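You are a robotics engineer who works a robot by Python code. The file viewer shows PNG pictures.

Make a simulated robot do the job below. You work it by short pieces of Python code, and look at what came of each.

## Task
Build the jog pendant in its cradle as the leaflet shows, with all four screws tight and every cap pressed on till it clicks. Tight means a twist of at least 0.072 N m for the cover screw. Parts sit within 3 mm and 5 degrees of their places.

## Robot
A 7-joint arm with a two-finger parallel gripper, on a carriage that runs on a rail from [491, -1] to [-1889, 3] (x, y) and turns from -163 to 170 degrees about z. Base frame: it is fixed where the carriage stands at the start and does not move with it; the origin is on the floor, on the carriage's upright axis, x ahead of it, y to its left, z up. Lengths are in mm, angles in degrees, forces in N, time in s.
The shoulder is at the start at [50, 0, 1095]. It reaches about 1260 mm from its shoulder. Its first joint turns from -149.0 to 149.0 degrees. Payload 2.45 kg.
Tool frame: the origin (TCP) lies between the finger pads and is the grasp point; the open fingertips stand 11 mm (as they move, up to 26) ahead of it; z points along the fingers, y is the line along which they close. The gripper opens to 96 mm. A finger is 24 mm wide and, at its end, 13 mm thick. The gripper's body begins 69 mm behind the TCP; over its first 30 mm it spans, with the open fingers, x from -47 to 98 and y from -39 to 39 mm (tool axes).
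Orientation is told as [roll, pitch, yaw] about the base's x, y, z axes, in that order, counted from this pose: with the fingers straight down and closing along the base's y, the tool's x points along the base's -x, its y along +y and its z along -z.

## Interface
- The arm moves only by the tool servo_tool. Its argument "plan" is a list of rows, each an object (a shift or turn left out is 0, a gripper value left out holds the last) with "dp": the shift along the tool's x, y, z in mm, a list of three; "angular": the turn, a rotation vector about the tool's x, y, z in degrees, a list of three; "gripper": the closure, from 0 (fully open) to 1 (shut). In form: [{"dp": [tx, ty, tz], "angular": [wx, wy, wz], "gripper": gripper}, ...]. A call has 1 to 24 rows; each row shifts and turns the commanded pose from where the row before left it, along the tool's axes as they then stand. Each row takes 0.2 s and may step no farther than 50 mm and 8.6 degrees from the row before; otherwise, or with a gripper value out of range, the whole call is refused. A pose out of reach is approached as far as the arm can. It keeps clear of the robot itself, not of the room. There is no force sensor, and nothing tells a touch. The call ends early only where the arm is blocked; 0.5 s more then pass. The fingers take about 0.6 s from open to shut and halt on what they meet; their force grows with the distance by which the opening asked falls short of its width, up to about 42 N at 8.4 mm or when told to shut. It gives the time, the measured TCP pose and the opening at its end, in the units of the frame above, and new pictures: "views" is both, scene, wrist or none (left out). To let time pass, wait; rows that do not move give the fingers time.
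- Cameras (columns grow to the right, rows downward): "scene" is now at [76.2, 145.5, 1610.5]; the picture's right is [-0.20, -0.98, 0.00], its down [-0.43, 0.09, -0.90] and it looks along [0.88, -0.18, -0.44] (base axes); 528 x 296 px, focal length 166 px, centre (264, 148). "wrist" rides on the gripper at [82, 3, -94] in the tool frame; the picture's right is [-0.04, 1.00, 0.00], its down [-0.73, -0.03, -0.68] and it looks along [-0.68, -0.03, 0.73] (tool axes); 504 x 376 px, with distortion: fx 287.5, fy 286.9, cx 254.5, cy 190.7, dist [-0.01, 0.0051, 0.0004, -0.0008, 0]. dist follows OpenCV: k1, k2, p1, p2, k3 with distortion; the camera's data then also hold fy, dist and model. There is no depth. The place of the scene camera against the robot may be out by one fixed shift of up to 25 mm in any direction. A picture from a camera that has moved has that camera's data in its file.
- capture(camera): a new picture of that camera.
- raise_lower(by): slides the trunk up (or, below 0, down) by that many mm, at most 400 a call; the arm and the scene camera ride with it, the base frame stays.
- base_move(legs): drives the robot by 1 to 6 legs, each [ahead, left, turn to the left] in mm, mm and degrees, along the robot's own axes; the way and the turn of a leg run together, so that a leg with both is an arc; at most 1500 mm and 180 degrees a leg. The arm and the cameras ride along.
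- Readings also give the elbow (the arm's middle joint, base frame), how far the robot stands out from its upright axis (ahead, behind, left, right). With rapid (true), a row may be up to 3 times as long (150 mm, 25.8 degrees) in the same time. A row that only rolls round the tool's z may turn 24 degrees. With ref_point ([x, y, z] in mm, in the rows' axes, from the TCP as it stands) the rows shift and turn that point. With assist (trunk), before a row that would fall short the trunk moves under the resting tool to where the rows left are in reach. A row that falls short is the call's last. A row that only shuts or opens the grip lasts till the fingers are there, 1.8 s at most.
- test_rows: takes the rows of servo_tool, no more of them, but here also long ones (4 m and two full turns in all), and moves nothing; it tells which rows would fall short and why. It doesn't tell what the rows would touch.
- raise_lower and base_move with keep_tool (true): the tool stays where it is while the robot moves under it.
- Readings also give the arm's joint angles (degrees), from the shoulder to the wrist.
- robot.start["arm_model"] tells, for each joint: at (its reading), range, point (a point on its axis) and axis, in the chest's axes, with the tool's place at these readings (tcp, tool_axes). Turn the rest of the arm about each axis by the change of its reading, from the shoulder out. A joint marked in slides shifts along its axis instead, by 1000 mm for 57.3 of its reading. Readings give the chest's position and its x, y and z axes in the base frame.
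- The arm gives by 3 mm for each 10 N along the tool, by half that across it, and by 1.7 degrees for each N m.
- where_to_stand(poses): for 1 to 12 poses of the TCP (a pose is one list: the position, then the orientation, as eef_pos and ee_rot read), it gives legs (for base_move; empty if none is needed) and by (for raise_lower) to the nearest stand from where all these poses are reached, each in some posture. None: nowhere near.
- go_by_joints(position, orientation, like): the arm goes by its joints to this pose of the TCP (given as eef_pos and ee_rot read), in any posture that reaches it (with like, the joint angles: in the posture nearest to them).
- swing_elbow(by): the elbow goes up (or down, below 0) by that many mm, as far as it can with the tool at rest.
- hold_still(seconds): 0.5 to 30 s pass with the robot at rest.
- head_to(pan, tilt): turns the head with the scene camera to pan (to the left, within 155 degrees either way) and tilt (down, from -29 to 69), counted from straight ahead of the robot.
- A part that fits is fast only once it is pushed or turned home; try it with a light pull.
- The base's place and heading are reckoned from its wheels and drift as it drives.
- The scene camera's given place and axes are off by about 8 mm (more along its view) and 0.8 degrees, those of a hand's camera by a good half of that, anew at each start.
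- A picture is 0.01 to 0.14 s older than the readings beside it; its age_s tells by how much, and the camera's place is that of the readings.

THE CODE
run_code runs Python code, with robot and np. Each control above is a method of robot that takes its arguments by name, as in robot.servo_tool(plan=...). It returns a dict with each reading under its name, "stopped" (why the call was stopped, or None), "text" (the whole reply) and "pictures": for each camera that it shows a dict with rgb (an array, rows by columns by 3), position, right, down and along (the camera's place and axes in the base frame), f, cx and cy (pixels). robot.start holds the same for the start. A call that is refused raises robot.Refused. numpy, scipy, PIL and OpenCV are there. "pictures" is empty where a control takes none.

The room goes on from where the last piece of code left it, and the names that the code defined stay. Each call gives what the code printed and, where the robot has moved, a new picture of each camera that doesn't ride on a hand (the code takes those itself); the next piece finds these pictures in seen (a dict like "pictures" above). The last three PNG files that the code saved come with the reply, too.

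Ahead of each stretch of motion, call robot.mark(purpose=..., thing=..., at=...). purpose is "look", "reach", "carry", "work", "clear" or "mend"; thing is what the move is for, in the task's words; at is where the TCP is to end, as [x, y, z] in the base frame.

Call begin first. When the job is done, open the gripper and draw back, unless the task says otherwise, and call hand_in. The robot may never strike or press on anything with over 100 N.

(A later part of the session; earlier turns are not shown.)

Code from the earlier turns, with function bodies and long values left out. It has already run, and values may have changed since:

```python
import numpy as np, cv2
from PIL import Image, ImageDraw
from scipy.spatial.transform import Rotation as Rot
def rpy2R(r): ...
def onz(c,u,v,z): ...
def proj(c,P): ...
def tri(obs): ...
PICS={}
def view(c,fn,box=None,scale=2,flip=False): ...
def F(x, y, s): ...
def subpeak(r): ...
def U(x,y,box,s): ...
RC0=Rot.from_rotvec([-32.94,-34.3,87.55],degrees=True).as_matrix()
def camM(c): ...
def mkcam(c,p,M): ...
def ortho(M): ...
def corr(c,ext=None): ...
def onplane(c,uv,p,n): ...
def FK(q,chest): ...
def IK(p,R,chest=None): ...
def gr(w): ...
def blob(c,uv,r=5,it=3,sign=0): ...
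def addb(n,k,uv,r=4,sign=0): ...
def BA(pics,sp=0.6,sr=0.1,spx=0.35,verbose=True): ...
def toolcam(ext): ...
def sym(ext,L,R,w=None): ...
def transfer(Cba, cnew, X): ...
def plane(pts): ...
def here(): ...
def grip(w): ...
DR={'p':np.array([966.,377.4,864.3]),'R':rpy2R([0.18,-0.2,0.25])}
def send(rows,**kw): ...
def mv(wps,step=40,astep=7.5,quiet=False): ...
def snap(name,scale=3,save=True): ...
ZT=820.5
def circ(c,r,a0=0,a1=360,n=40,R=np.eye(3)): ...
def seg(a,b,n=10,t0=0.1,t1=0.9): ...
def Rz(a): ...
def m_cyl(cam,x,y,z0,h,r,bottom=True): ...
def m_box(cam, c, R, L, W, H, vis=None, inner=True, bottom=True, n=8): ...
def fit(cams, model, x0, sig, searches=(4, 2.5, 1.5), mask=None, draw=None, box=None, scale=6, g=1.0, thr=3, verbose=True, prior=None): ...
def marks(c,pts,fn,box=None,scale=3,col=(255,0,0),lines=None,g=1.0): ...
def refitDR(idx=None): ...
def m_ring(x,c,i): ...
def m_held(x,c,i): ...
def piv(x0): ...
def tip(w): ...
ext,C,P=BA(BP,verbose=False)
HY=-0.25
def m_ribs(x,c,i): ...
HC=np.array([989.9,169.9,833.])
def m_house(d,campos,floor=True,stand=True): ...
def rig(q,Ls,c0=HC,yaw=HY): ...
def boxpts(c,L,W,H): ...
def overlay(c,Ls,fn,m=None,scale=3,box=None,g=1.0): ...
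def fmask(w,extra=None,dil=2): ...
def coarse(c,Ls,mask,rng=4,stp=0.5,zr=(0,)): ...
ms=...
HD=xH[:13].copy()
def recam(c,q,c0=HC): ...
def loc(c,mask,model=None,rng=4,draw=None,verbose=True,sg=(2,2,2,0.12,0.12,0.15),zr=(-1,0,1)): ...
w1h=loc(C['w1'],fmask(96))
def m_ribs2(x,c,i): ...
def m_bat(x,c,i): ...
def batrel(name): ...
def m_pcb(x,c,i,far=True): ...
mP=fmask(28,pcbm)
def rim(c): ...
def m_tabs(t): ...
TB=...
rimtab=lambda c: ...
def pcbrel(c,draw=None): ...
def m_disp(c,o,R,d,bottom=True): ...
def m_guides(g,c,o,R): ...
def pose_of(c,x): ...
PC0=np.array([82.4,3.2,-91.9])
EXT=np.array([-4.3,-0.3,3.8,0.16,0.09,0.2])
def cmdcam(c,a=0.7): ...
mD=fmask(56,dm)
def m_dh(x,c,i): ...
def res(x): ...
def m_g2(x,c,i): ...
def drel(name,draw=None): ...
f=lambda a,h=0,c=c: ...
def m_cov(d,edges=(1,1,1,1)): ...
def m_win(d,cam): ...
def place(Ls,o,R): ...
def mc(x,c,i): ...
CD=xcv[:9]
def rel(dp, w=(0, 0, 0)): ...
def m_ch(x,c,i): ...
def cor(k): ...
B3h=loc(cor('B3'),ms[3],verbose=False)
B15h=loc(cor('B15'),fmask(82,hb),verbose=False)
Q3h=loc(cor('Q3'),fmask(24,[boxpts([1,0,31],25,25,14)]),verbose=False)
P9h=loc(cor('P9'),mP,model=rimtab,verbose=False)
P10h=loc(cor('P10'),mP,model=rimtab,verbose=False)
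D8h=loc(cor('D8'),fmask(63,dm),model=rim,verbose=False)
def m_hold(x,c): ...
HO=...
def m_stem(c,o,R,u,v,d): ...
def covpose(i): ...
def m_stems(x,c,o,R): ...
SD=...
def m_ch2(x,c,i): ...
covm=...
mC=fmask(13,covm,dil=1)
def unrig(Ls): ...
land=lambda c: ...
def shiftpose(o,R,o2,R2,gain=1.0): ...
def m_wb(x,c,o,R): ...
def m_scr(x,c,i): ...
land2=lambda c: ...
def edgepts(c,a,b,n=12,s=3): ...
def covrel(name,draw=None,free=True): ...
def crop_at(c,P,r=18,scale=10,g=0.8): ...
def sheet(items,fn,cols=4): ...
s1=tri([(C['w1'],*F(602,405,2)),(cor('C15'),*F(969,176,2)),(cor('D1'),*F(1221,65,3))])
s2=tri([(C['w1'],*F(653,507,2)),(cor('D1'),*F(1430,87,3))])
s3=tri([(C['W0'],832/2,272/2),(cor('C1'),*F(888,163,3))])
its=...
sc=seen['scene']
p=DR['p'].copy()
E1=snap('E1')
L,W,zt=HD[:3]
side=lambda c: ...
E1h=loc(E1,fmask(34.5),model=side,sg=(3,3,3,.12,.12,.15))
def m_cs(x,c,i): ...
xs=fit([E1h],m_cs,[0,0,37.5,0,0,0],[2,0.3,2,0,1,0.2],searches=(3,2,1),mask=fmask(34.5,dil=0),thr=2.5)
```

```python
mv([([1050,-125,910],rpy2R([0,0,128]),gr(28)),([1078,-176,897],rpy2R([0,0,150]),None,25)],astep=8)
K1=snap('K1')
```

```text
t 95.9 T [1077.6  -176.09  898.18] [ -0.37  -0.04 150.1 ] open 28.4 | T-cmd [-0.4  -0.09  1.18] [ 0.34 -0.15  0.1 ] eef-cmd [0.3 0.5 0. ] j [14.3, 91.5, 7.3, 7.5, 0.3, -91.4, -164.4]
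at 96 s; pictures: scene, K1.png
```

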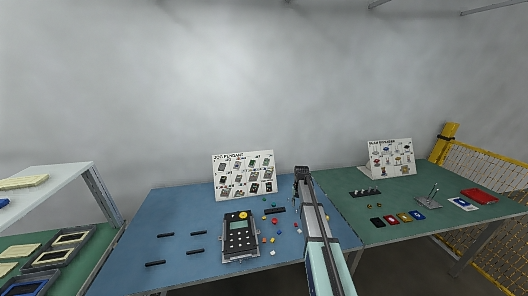

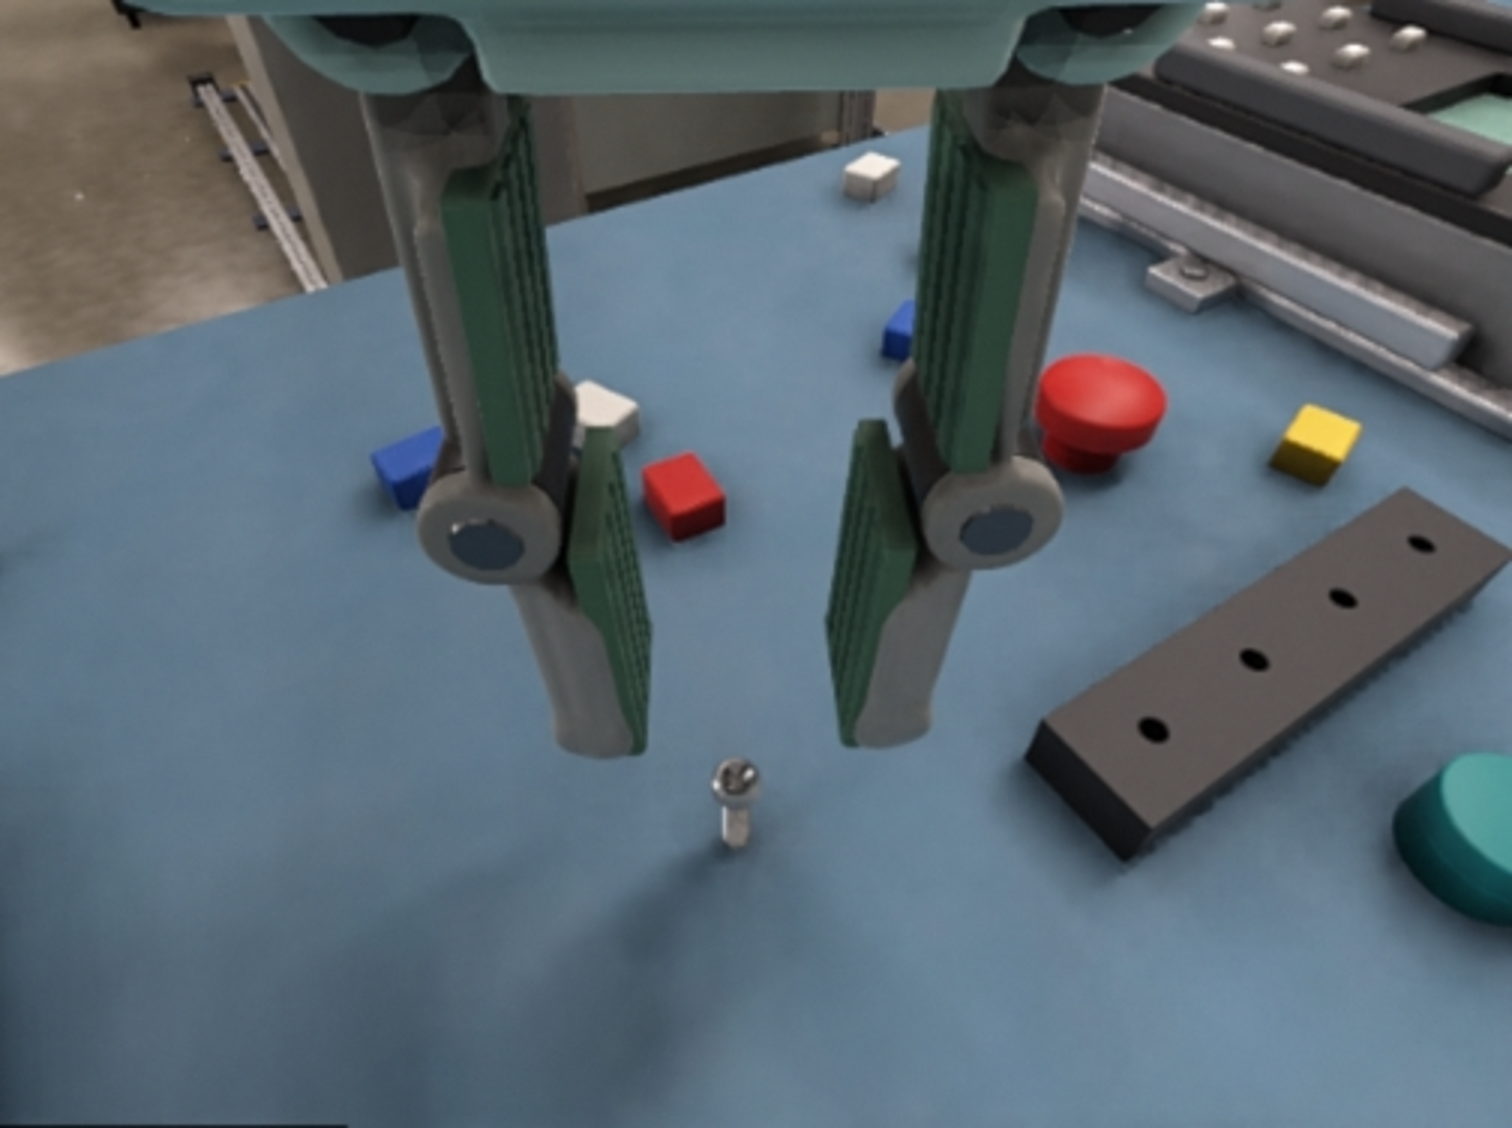

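```python
def m_screw(c,top,d,ax=np.array([0,0,1.]),tipvis=True,shank=(0.0,0.55),headside=True):
    # top = centre of the head's top; d = (shank length, shank r, head height, head r)
    Ls,rs,hh,rh=d;top=np.array(top,float);v=c['position']-top;e1=v-(v@ax)*ax;e1/=np.linalg.norm(e1);R=np.array([e1,np.cross(ax,e1),ax]).T
    hb_=top-hh*ax;tp=hb_-Ls*ax
    o=[circ(top-0.6*ax,rh-0.3,115,245,8,R),circ(hb_,rh,-75,75,10,R)]
    if headside: o+=[seg(hb_+s*rh*R[:,1],top-ax+s*rh*R[:,1],2) for s in(1,-1)]
    if shank: o+=[seg(tp+s*rs*R[:,1],hb_+s*rs*R[:,1],6,shank[0]+0.05,shank[1]) for s in(1,-1)]
    if tipvis: o+=[circ(tp,rs,-50,50,4,R)]
    return o
c15=loc(cor('C15'),fmask(28,covm),model=land2,verbose=False);c8=loc(cor('C8'),mC,model=land2,verbose=False)
c6=loc(cor('C6'),mC,model=land2,verbose=False)
x1=fit([c15,c8,c6,w1h],lambda x,c,i:m_screw(c,[x[0],x[1],x[2]+x[3]+x[5]],x[3:7]),[1173.5,-155,ZT,24,2.3,4,4.5],[3,3,2,3,1,1,1],searches=(3,2,1,1),draw='a.png',scale=14)
K1c=cmdcam(K1);p=onz(K1c,*F(736,838,3),ZT)
x2=fit([K1c],lambda x,c,i:m_screw(c,[x[0],x[1],x[2]+x[3]+x[5]],x[3:7],shank=(0,0.4)),[p[0],p[1],ZT,*x1[3:]],[3,3,0,3,1,.5,1],searches=(3,2,1,1),draw='b.png',scale=14)
print(K1['Rt'].T@(x2[:3]-K1c['T']))
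```

```text
fit [1171.   -154.19  821.96   22.64    1.15    3.91    1.81] sd [0.26 0.25 0.22 0.18 0.07 0.19 0.14] n 146 med|e| 0.15
fit [1079.53 -178.06  820.5    21.58    2.51    3.87    2.58] sd [0.15 0.1  0.   0.4  0.07 0.39 0.09] n 38 med|e| 0.15
[ 2.5   1.44 76.85]
at 96 s; pictures: a.png, b.png
```

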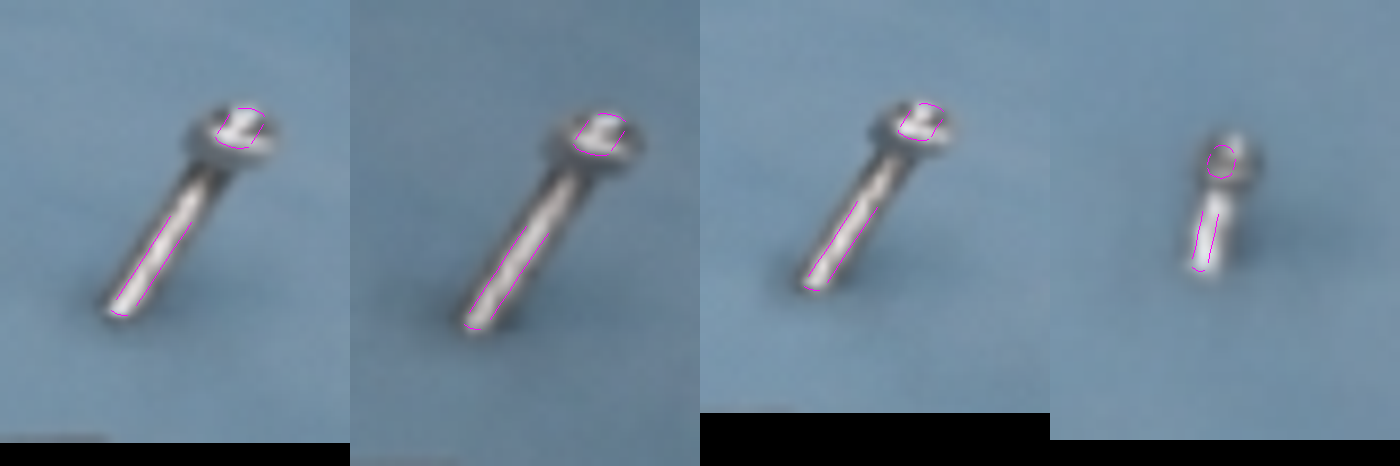

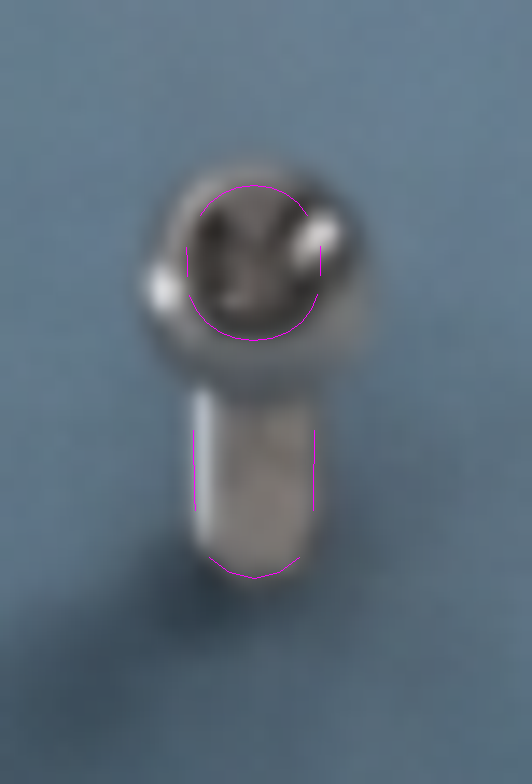

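```python
def chroma(c):
    im=c['rgb'].astype(np.float32);k=(im[...,2]-im[...,0])/(im.sum(2)/3+20)
    d=dict(c);g=np.clip(0.35+k*1.0,0,1)**2*255;d['rgb']=np.repeat(g[...,None],3,2).astype(np.uint8);return d
x1=fit([chroma(c) for c in (c15,c8,c6,w1h)],lambda x,c,i:m_screw(c,[x[0],x[1],x[2]+x[3]+x[5]],x[3:7],shank=(0,0.75 if i<3 else .4)),[1171.3,-154.3,821,22.5,2.5,4,4.5],[3,3,2,3,.3,.7,1],searches=(2,1.5,1,1),draw='a.png',scale=14)
x2=fit([chroma(K1c)],lambda x,c,i:m_screw(c,[x[0],x[1],x[2]+x[3]+x[5]],x[3:7],shank=(0,0.4)),[1079.5,-178,ZT,*x1[3:]],[3,3,0,3,1,.7,1],searches=(3,2,1,1))
overlay(K1c,m_screw(K1c,[x2[0],x2[1],x2[2]+x2[3]+x2[5]],x2[3:]),'b.png',box=(240,85,280,130),scale=16)
print(K1['Rt'].T@(x2[:3]-K1c['T']))
```

```text
fit [1171.92 -155.14  821.38   23.12    2.24    2.72    3.72] sd [0.22 0.2  0.19 0.17 0.07 0.16 0.1 ] n 152 med|e| 0.17
fit [1079.8  -178.14  820.5    24.71    2.76    1.52    3.48] sd [0.14 0.1  0.   0.42 0.07 0.48 0.11] n 36 med|e| 0.15
[ 2.77  1.37 76.85]
at 96 s; pictures: a.png, b.png
```

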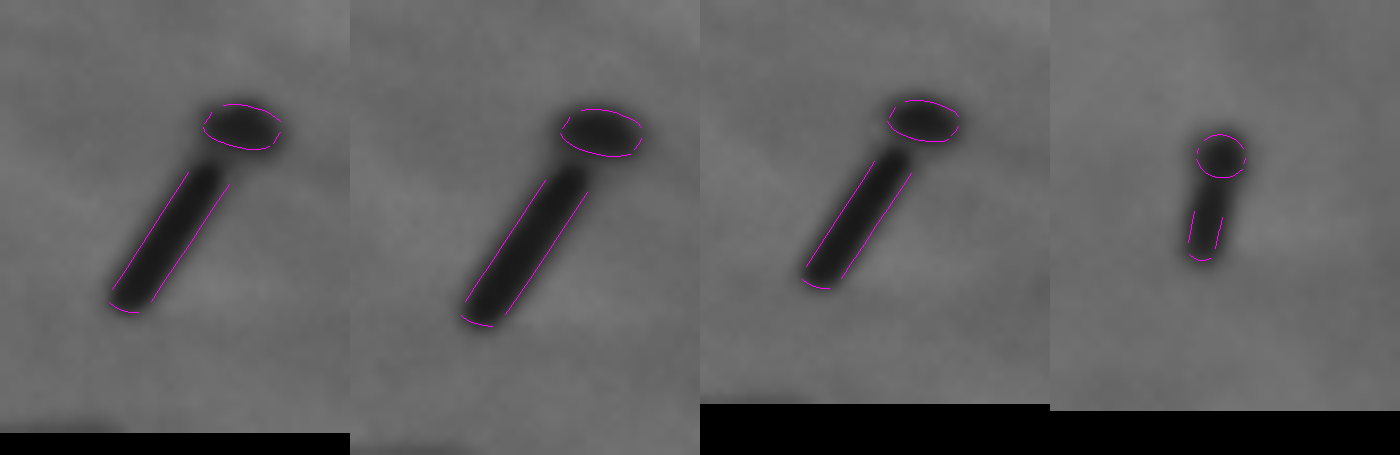

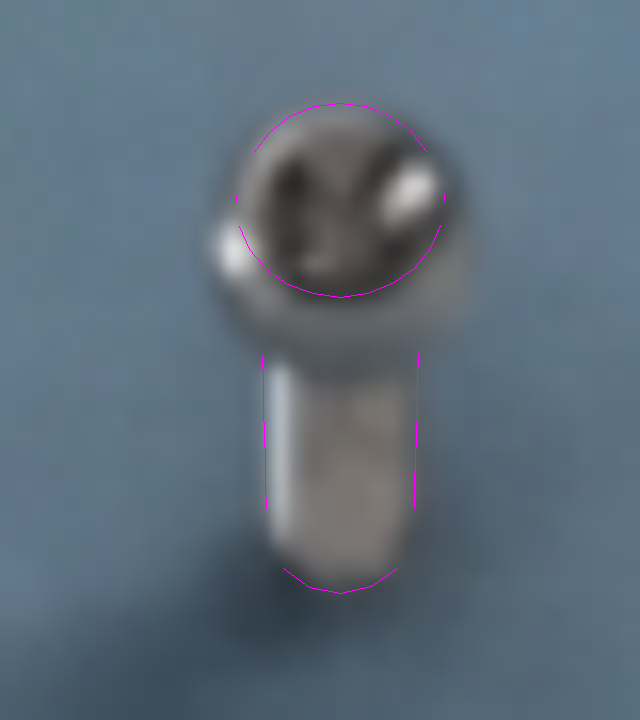

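```python
AX=np.array([0.8,0.3])
a=rel([2.0,1.1,15]);b=rel([2.0,1.1,28.7])
mv([(a[0],a[1],gr(20),15),(b[0],b[1],None,7)])
K2=snap('K2',save=False)
SCR=np.array([22,2.5,4,4.5])
def scr_overlay(c,top,fn,scale=12,box=(225,105,290,175),g=0.8,**k): overlay(c,m_screw(c,top,SCR,**k),fn,box=box,scale=scale,g=g)
K2c=cmdcam(K2)
x3=fit([chroma(K2c)],lambda x,c,i:m_screw(c,x,SCR,shank=(0,0.5))[-3:],[1079.8,-178.1,ZT+26],[3,3,0],searches=(3,2,1))
print(K2['Rt'].T@(x3-K2c['T']));scr_overlay(K2c,x3,'a.png')
```

```text
t 97.3 T [1079.44 -176.71  869.68] [  0.17   0.22 150.22] open 20.5 | T-cmd [0.26 1.24 1.38] [-0.25 -0.11  0.22] eef-cmd [ 0.92  0.25 -0.1 ] j [14.2, 89.2, 7.3, 7.5, -0.2, -89.2, -164.4]
fit [1080.03 -178.83  846.5 ] sd [0.12 0.1  0.  ] n 16 med|e| 0.25
[ 1.2   0.64 22.22]
at 97 s; pictures: scene, a.png
```

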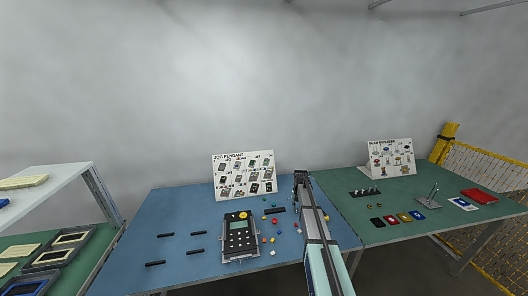

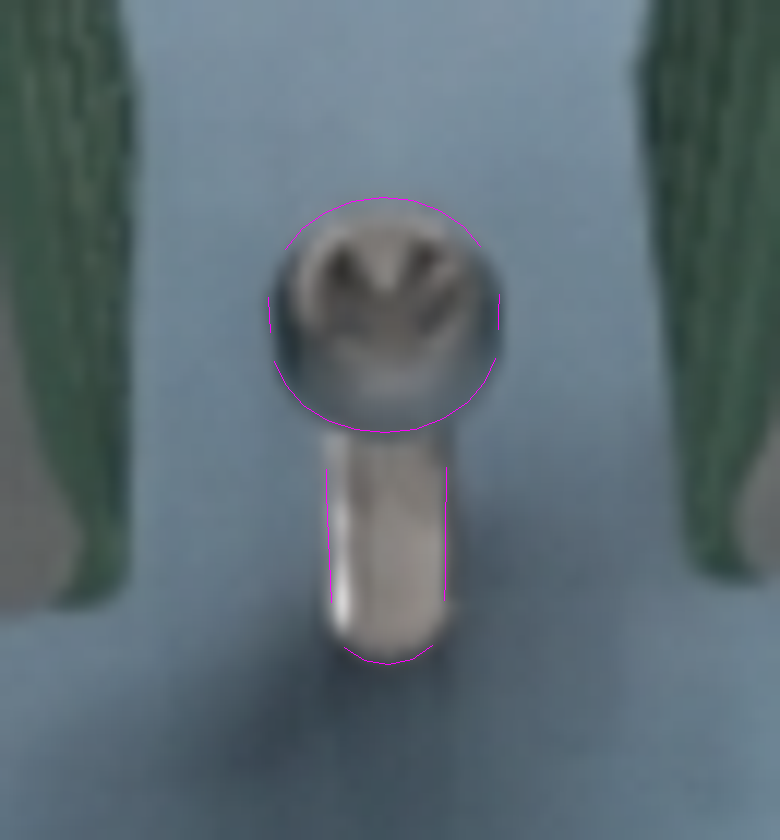

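```python
a=rel([0,0.2,1.3]);mv([(a[0],a[1])],quiet=True)
grip(0)
K3=snap('K3',save=False)
HOLE={n:HC+Rz(HY)@[s*HD[6]-0.4,t*HD[7],38] for n,s,t in [('FR',1,-1),('FL',1,1),('NR',-1,-1),('NL',-1,1)]};print(HOLE)
robot.mark(purpose='carry',thing='cover screw',at=[1091,107,905])
p=DR['p'].copy();Rk=rpy2R([0,0,176])
mv([(p+[0,0,20],None,None,12),(p+[2,30,62],rpy2R([0,0,153])),([1090,95,936],Rk),([1091,106,924],Rk,None,8)])
K4=snap('K4')
sheet([marks(c,[],'/tmp/t.png',(225,95,290,175),11,g=0.7) for c in (K3,K4)],'a.png',2)
```

```text
opening 9.1 
{'FR': array([1091.3,  106.9,  871. ]), 'FL': array([1091.84,  232.01,  871.  ]), 'NR': array([887.16, 107.8 , 871.  ]), 'NL': array([887.7, 232.9, 871. ])}
t 101.7 T [1088.8   106.58  925.12] [ -0.17   0.34 175.92] open 9.1 | T-cmd [-2.2   0.58  1.12] [ 0.14 -0.35 -0.08] eef-cmd [-0.8 -0.3  0.7] j [-8.6, 93.7, 7.2, 7.4, 0.1, -93.3, -167.4]
at 102 s; pictures: scene, K4.png, a.png
```

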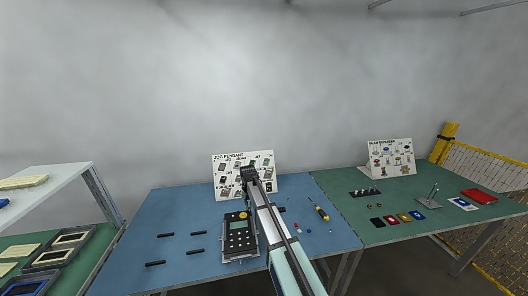

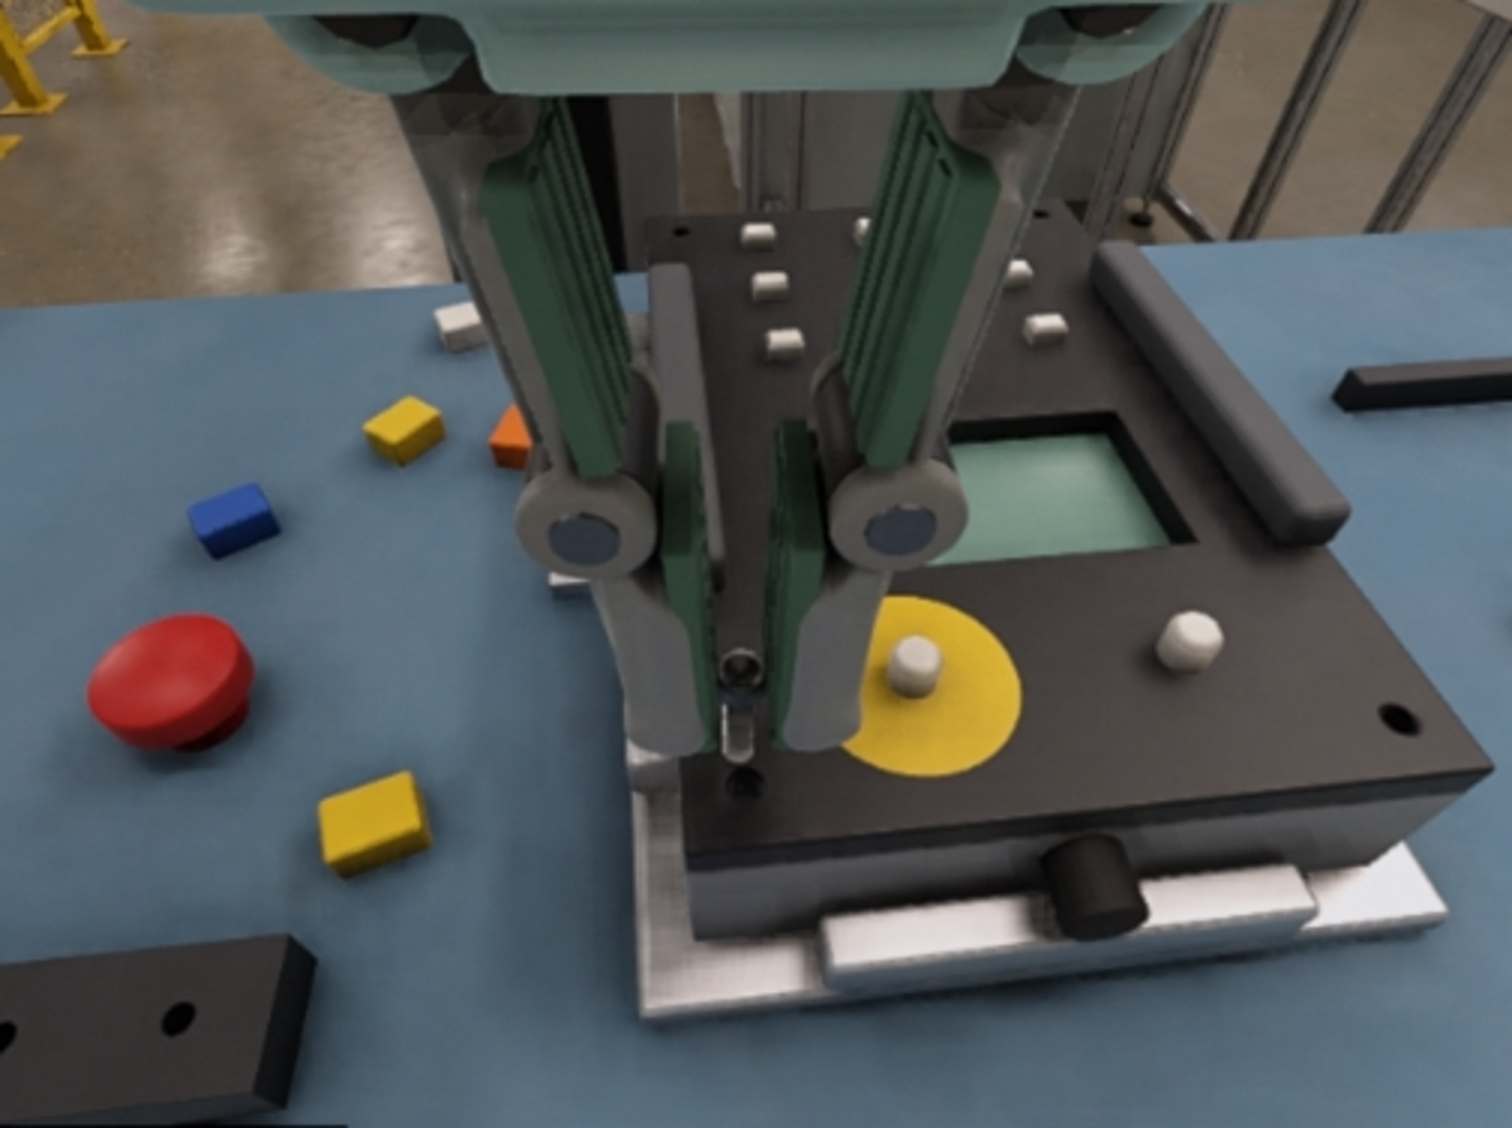

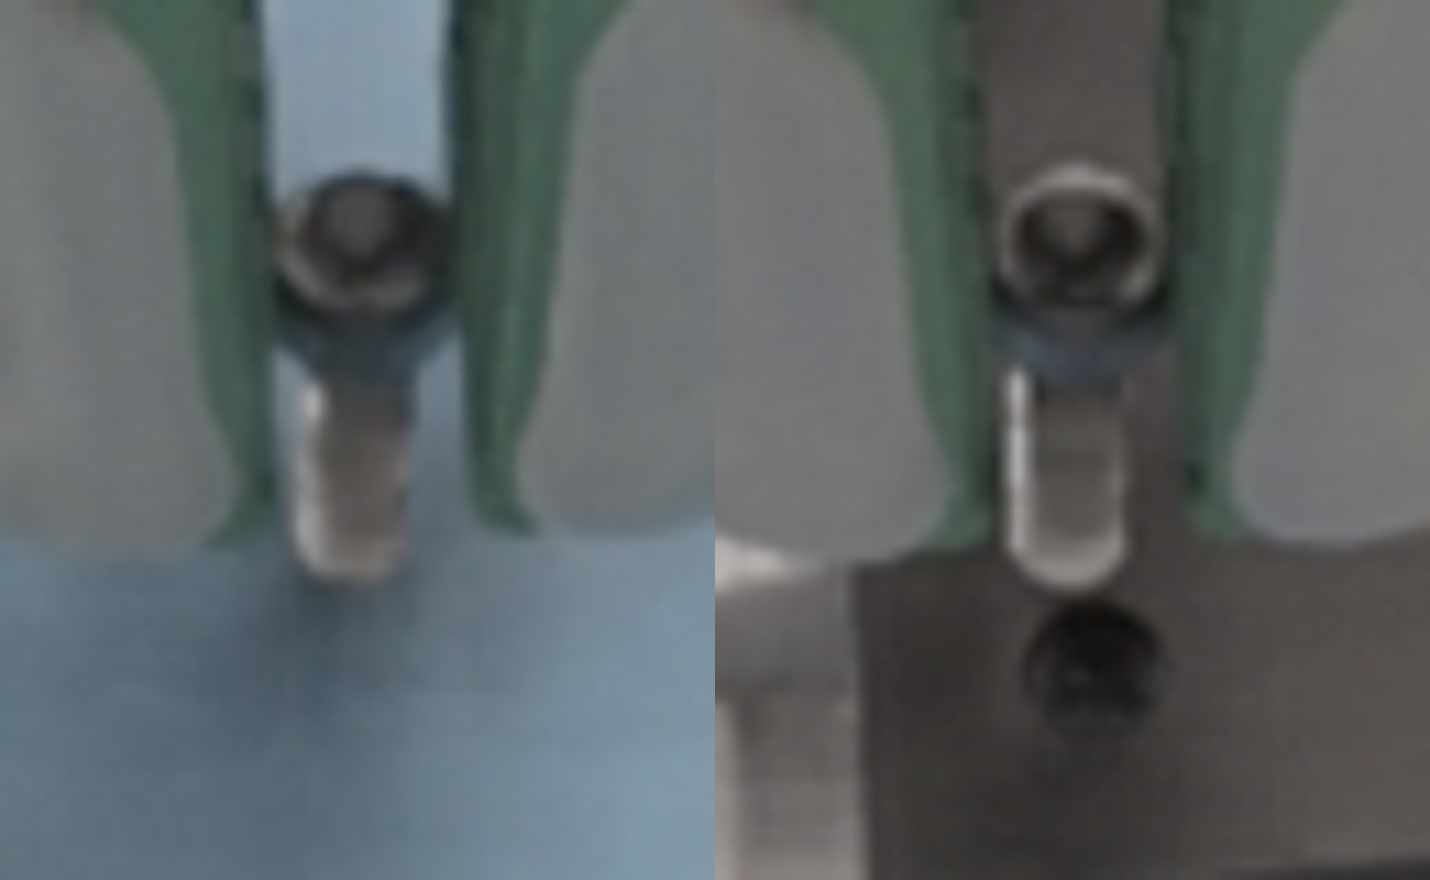

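```python
CCo=np.array([-0.4,0,38.])
def covmodel(c,stems=True):
    cam=Rz(-HY)@(c['position']-HC)-CCo;cl=dict(c);cl['position']=cam
    L,W=228.0,148.9;d=CD.copy();d[0]=L-0.6;d[1]=W;d[2]=3.0
    Ls=m_cov(d,(1,1,0,0))+m_win(CD,cam)
    for s in(1,-1):
        for a in(1,-1):
            lo=66 if a*cam[0]>-20 else 85
            Ls+=[seg([a*lo,s*W/2,0],[a*L/2,s*W/2,0],6,.05,.95)]
    if stems: Ls+=m_stems(SD,cl,np.zeros(3),np.eye(3))
    return [l+CCo for l in Ls]
K4h=loc(K4,fmask(9),model=covmodel,draw='a.png',sg=(3,3,3,.12,.12,.15))
LOC={'Q3':Q3h,'B3':B3h,'B15':B15h,'P9':P9h,'P10':P10h,'D8':D8h,'E1':E1h,'K4':K4h,'C5':loc(cor('C5'),mC,model=land,verbose=False),'C6':c6,'C15':c15}
LOC['Q4']=loc(cor('Q4'),fmask(24,[boxpts([1,0,31],25,25,14)]),verbose=False)
for k in ('B4','B8','B13'): LOC[k]=loc(cor(k),ms[3],verbose=False)
for k in ('D3','D4','D6'): LOC[k]=loc(cor(k),mD,model=rim,verbose=False)
LOC['P11']=loc(cor('P11'),mP,model=rimtab,verbose=False)
LOC['D1']=loc(cor('D1'),fmask(72),model=lambda c:rim(c)+unrig(m_hold(HO,c)),verbose=False,sg=(3,3,3,.1,.1,.1))
LOC['P7']=loc(cor('P7'),fmask(48),model=rimtab,verbose=False,sg=(3,3,3,.1,.1,.1))
LOC['K1']=loc(cor('K1'),fmask(28),model=lambda c:m_tabs(TB)[3:]+unrig(m_hold(HO,c)),verbose=False,sg=(3,3,3,.1,.1,.1))
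def solve(use):
    A=[];b=[]
    for k,h in LOC.items():
        c=cor(k)
        if use=='read': p=c['position']
        else:
            if k in('C15','D8','P11'): continue
            cp=c['cp']+([0.75,1.05,-0.25] if k[0] in 'QB' and k!='B15' else 0)
            p=(cp-216.6*c['cR'][:,2])+c['Rt']@(PC0+EXT[:3]+[0,0,216.6]) if use=='cmdw' else cp+c['Rt']@(PC0+EXT[:3])
        v=h['position']-HC
        for j in range(3): A.append(np.r_[v[j],np.eye(3)[j],-c['Rt'][j,:2]]);b.append(p[j]-h['position'][j])
    A=np.array(A);b=np.array(b);x=np.linalg.lstsq(A,b,rcond=None)[0];r=b-A@x;cv=np.linalg.inv(A.T@A)*r.var()
    print(use,'scale-1 %',round(x[0]*100,2),'shift',x[1:4],'dcam',x[4:],'sd',np.sqrt(np.diag(cv))*[100,1,1,1,1,1],'rms',r.reshape(-1,3).std(0))
for u in('read','cmd','cmdw'): solve(u)
```

```text
fit [ 1.36  0.39  0.7   0.05  0.01 -0.09] sd [0.11 0.1  0.1  0.07 0.05 0.04] n 125 med|e| 0.26
  T* [1087.53  106.44  924.5 ] [ -0.11   0.35 176.01] T*-cmd [-3.47  0.44  0.5 ]
read scale-1 % 0.46 shift [ 1.01 -0.48 -0.8 ] dcam [-0.85 -0.32] sd [0.17 0.21 0.22 0.29 0.32 0.22] rms [0.69 0.64 0.84]
cmd scale-1 % 0.48 shift [ 1.87 -0.58 -0.5 ] dcam [-1.29 -0.39] sd [0.14 0.18 0.19 0.24 0.27 0.19] rms [0.49 0.59 0.64]
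cmdw scale-1 % 0.25 shift [ 2.7  -0.27 -0.17] dcam [-1.52 -0.48] sd [0.18 0.23 0.24 0.31 0.35 0.25] rms [0.69 0.88 0.63]
at 102 s; pictures: a.png
```

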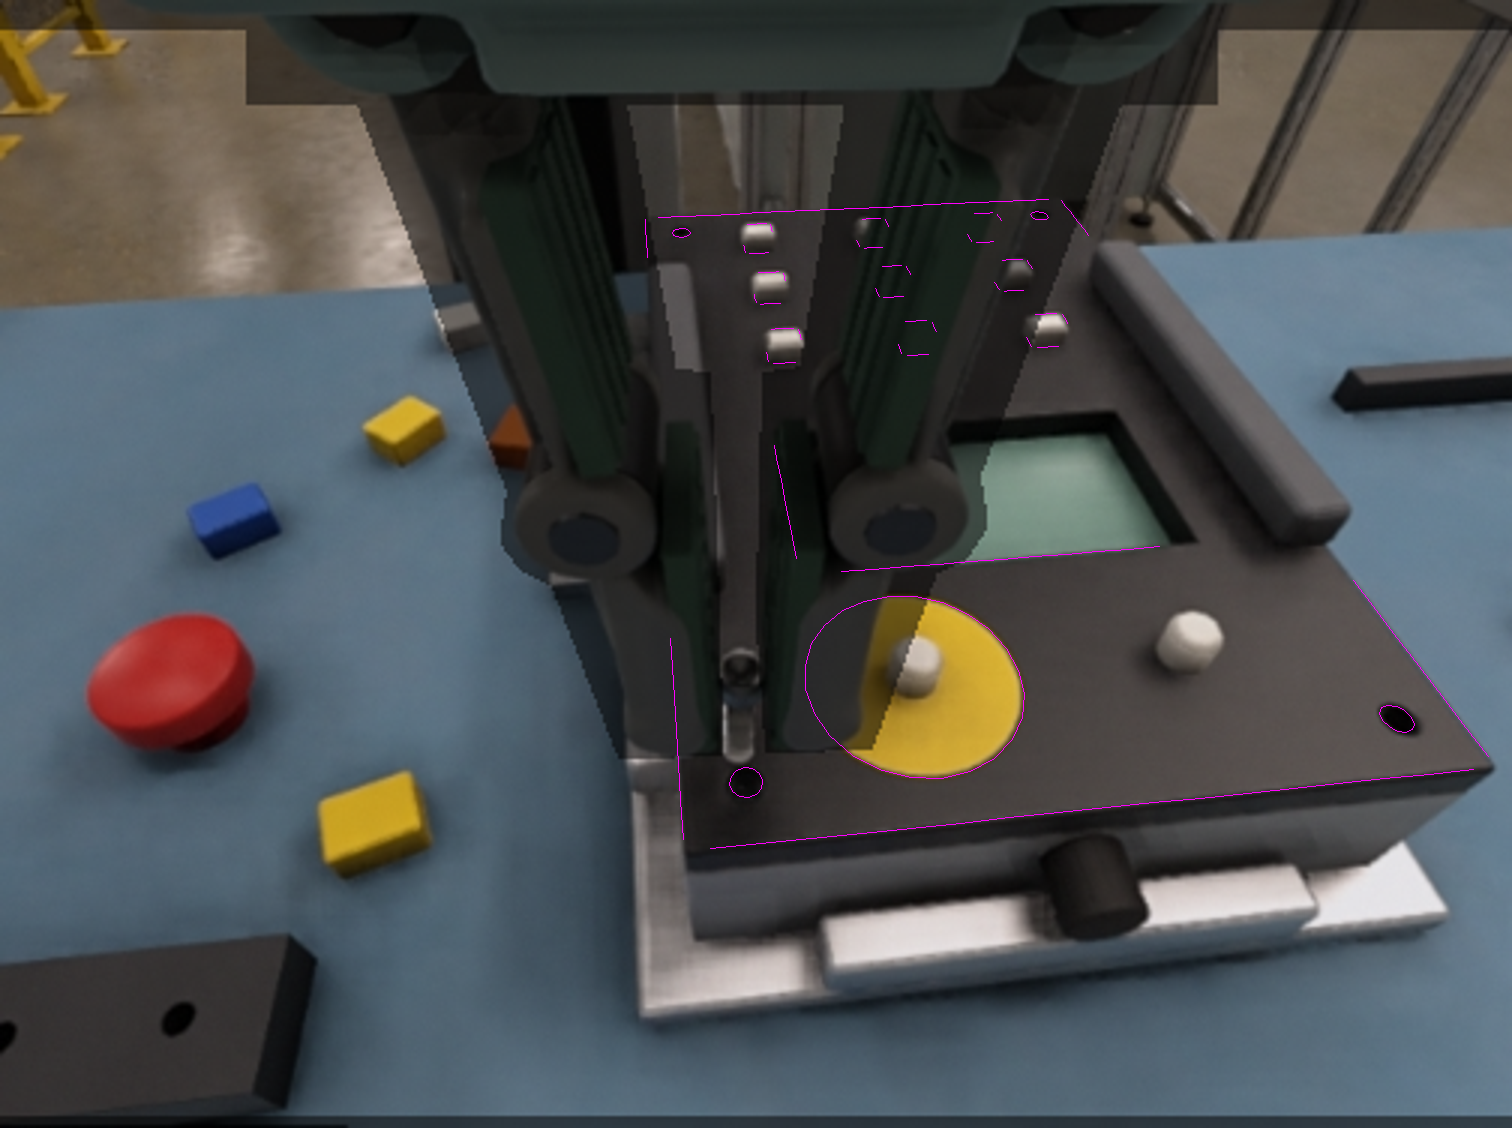

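```python
AX=np.array([1.3,0.4]);SC=1.005
def intool(h,P): # housing-scale point -> tool frame, true scale
    return h['Rt'].T@(h['position']+SC*(np.array(P)-h['position'])-h['T'])
def tcam(c):
    d=mkcam(c,PC0+EXT[:3],Rot.from_rotvec(EXT[3:],degrees=True).as_matrix()@RC0);d['T']=np.zeros(3);d['Rt']=np.eye(3);return d
def m_sh(x,c,i,ztop,shank=(0,0.6)):
    top=np.array([x[0],x[1],ztop]);tp=np.array([x[2],x[3],ztop+26]);ax=(top-tp)/np.linalg.norm(top-tp)
    L=m_screw(c,top,SCR,ax,shank=shank,headside=False);return L[1:]
t3=tcam(PICS['K3']);t4=tcam(PICS['K4'])
xs3=fit([t3],lambda x,c,i:m_sh(x,c,i,20.9),[1.2,0.3,1.2,1.0],[0.5,0.1,2,2],searches=(2,1,1))
xs4=fit([t4],lambda x,c,i:m_sh(x,c,i,20.9),[1.2,0.3,1.2,1.0],[0.5,0.1,2,2],searches=(2,1,1))
hl=intool(K4h,HOLE['FR']);print('hole',hl)
xh=fit([t4],lambda x,c,i:[circ([x[0],x[1],hl[2]],x[2])],[hl[0],hl[1],3],[2,2,1],searches=(2,1,1),thr=2)
ims=[marks(t3,[],'/tmp/t.png',(235,100,280,170),14,g=0.7,lines=[proj(t3,l) for l in m_sh(xs3,t3,0,20.9)]),marks(t4,[],'/tmp/t.png',(235,100,280,170),14,g=0.7,lines=[proj(t4,l) for l in m_sh(xs4,t4,0,20.9)+[circ([xh[0],xh[1],hl[2]],xh[2])]])]
sheet(ims,'a.png',2)
```

```text
fit [1.61 0.27 0.3  0.97] sd [0.13 0.09 0.16 0.12] n 23 med|e| 0.43
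fit [1.37 0.31 0.82 0.72] sd [0.12 0.08 0.14 0.11] n 24 med|e| 0.25
hole [ 3.02 -0.64 54.23]
fit [ 2.92 -0.37  3.1 ] sd [0.08 0.07 0.05] n 36 med|e| 0.37
at 102 s; pictures: a.png
```

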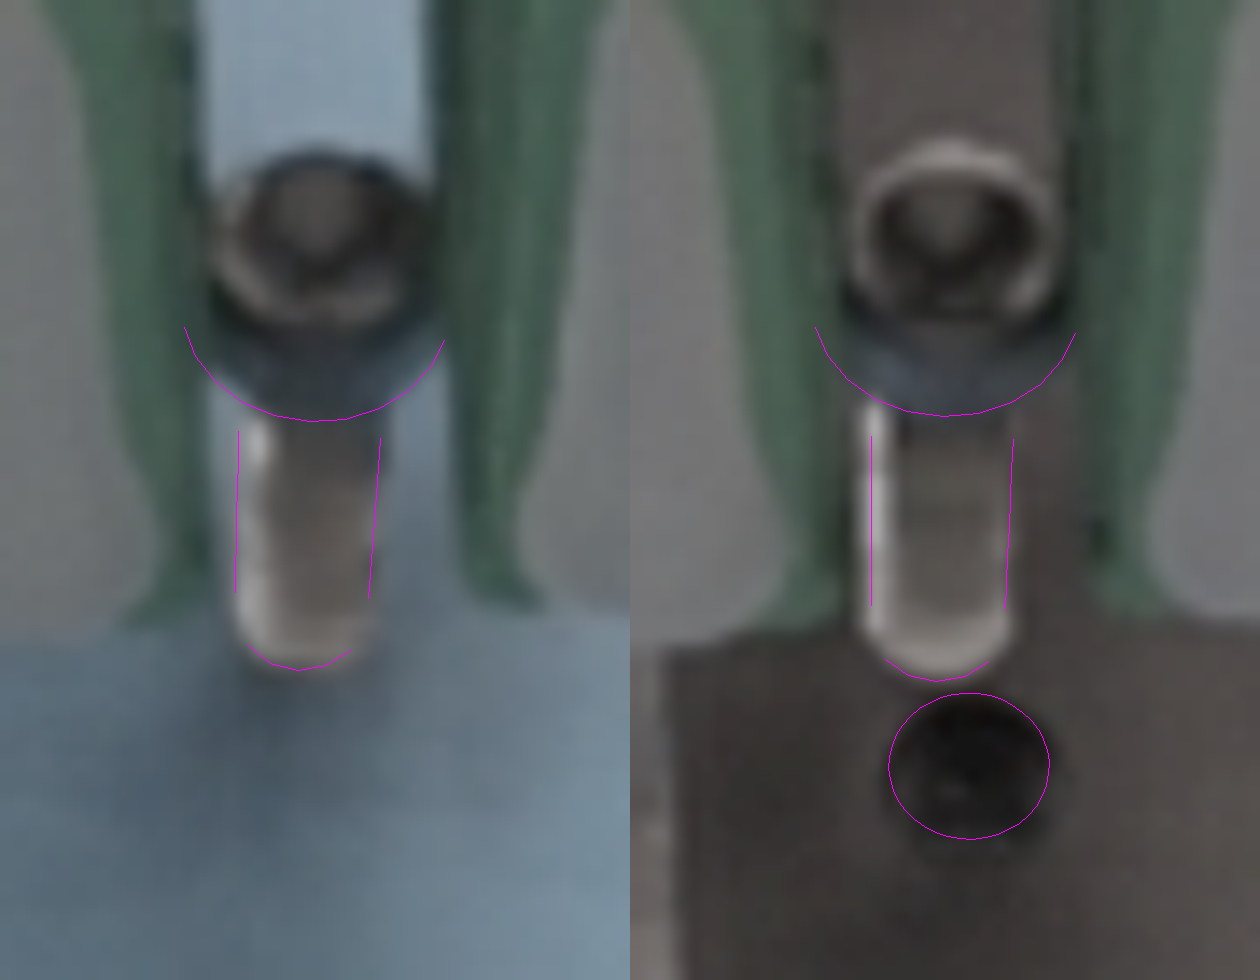

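```python
def holerel(name,hn,free=True,w=9,box=(235,100,280,170),fn='a.png',extra=None):
    c=snap(name,save=False);h=loc(c,fmask(w,[boxpts([1,0.5,48],10,10,28)]),model=covmodel,verbose=False,sg=(3,3,3,.12,.12,.15))
    hl=intool(h,HOLE[hn]);t=tcam(c)
    print(name,'hole in tool',hl,'T*-cmd',h['T']-c['cp'],'rot',Rot.from_matrix(c['Rt']@c['cR'].T).as_rotvec(degrees=True))
    if fn: marks(t,[],fn,box,12,g=0.6,lines=[proj(t,l) for l in [circ(hl,3.1,R=h['Rt'].T)]+(extra or [])])
    return hl
a=rel([2.05,-1.3,4]);b=rel([2.05,-1.3,6.2]);mv([(a[0],a[1],None,2.5),(b[0],b[1])],quiet=True)
hl=holerel('K5','FR')
```

```text
K5 hole in tool [ 1.    1.67 47.46] T*-cmd [-3.41  1.52 -0.02] rot [ 0.01 -0.3  -0.19]
at 103 s; pictures: scene, a.png
```

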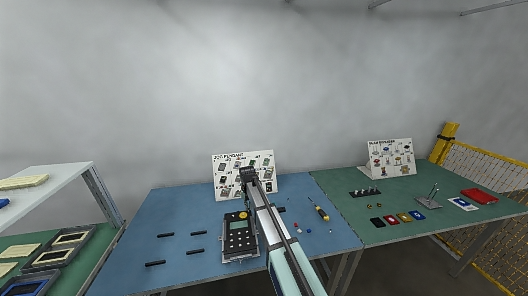

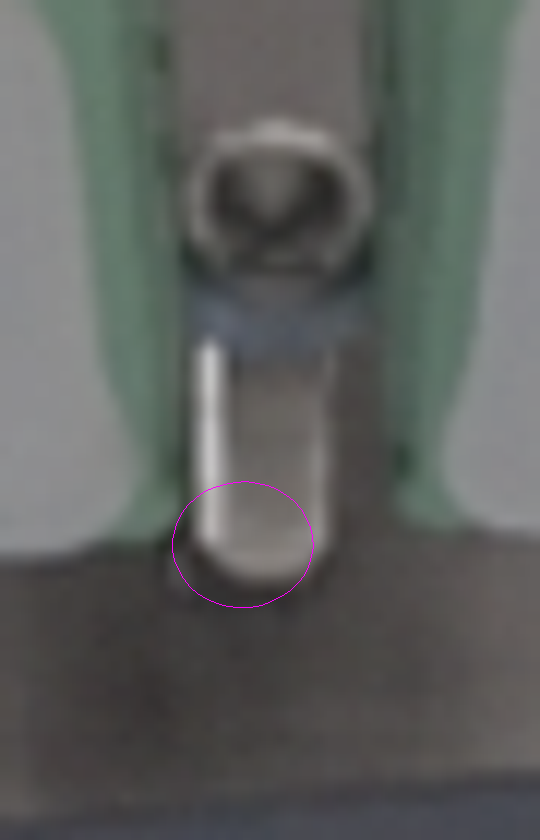

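```python
a=rel([0.1,0.75,0]);b=rel([0.1,0.75,2.5]);mv([(a[0],a[1]),(a[0],a[1]),(b[0],b[1],None,1.3)],quiet=True)
hl=holerel('K6','FR')
```

```text
K6 hole in tool [ 1.09  0.94 45.36] T*-cmd [-3.61  1.47  0.39] rot [ 0.17 -0.31 -0.18]
at 104 s; pictures: scene, a.png
```

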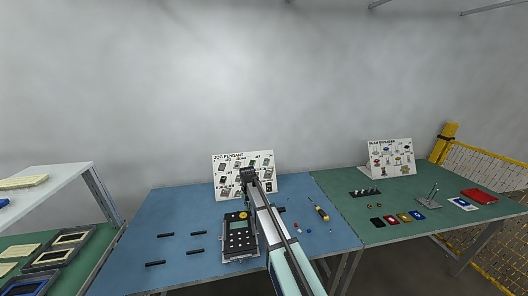

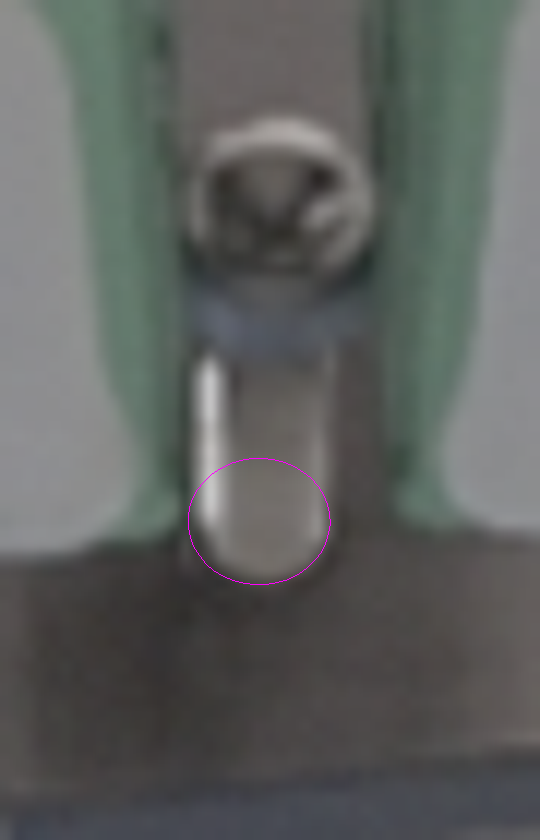

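```python
b=rel([0,0.3,7.5]);mv([(b[0],b[1],None,1.9)],quiet=True)
hl=holerel('K7','FR')
```

```text
K7 hole in tool [ 1.3   0.11 40.1 ] T*-cmd [-3.87  1.03  2.64] rot [ 0.11 -0.44 -0.1 ]
at 105 s; pictures: scene, a.png
```

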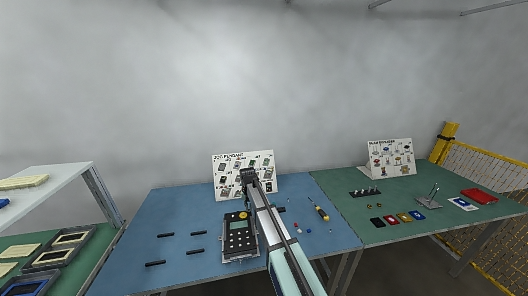

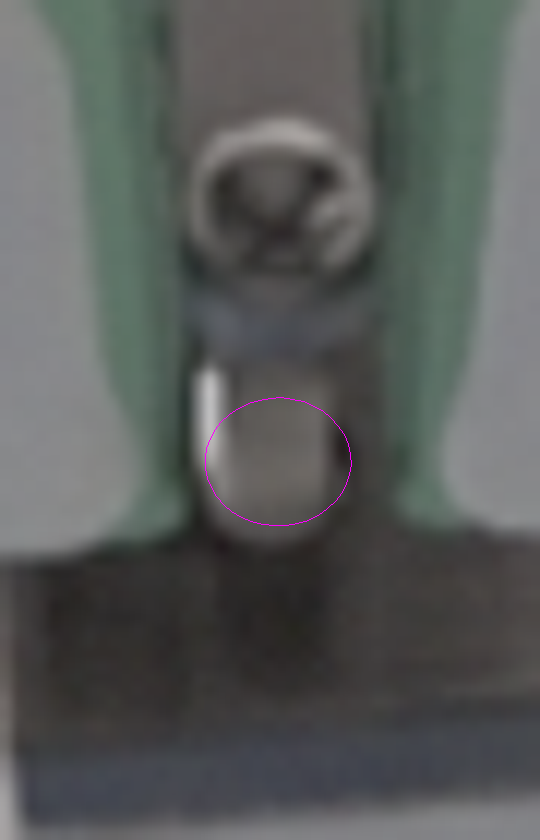

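```python
a=rel([0.2,-0.2,-2.6]);b=rel([0.7,-0.65,-2.8]);c_=rel([0.7,-0.65,0.5]);mv([(a[0],a[1]),(b[0],b[1]),(c_[0],c_[1],None,1.2)],quiet=True)
hl=holerel('K8','FR')
```

```text
K8 hole in tool [ 0.57  1.09 36.52] T*-cmd [-3.72  1.36 -0.41] rot [ 0.08 -0.38 -0.07]
at 106 s; pictures: scene, a.png
```

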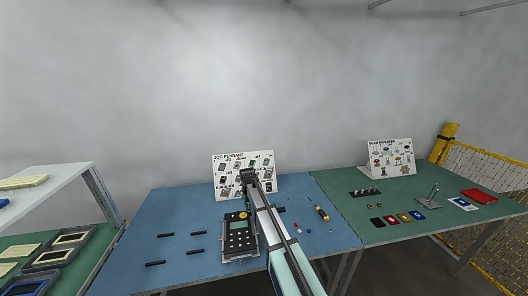

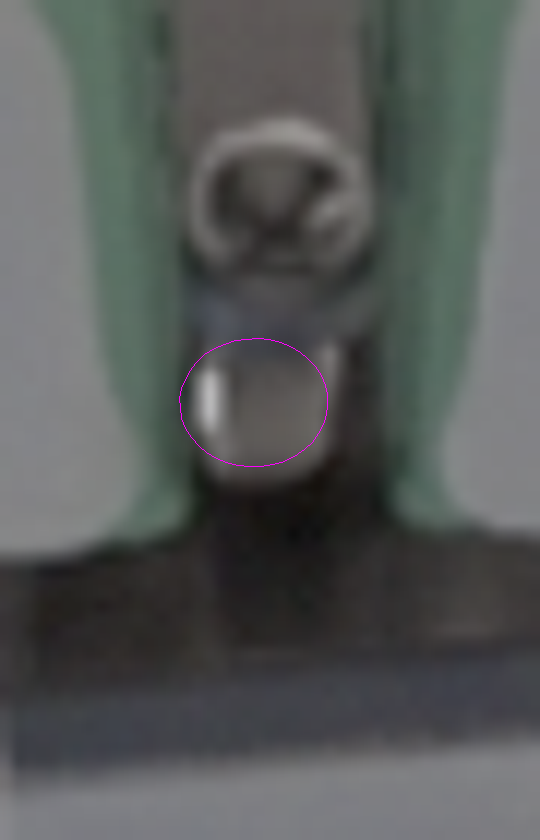

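```python
b=rel([-0.1,0.1,5.5]);mv([(b[0],b[1],None,1.9)],quiet=True)
hl=holerel('K9','FR')
```

```text
K9 hole in tool [ 0.2   0.45 31.81] T*-cmd [-3.3   0.77  0.41] rot [ 0.15 -0.38 -0.06]
at 107 s; pictures: scene, a.png
```

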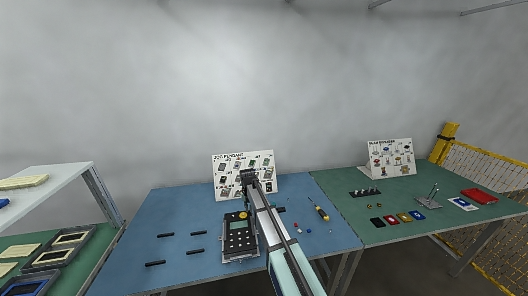

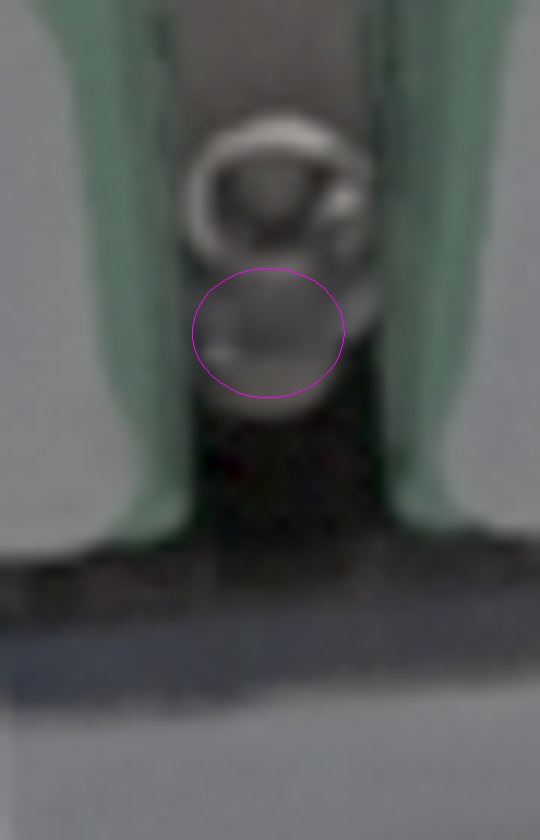

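```python
b=rel([0,0,2.6]);mv([(b[0],b[1],None,1.3)],quiet=True)
hl=holerel('K10','FR')
```

```text
K10 hole in tool [ 0.19  0.4  30.  ] T*-cmd [-3.23  0.73  1.21] rot [ 0.09 -0.42 -0.05]
at 107 s; pictures: scene, a.png
```

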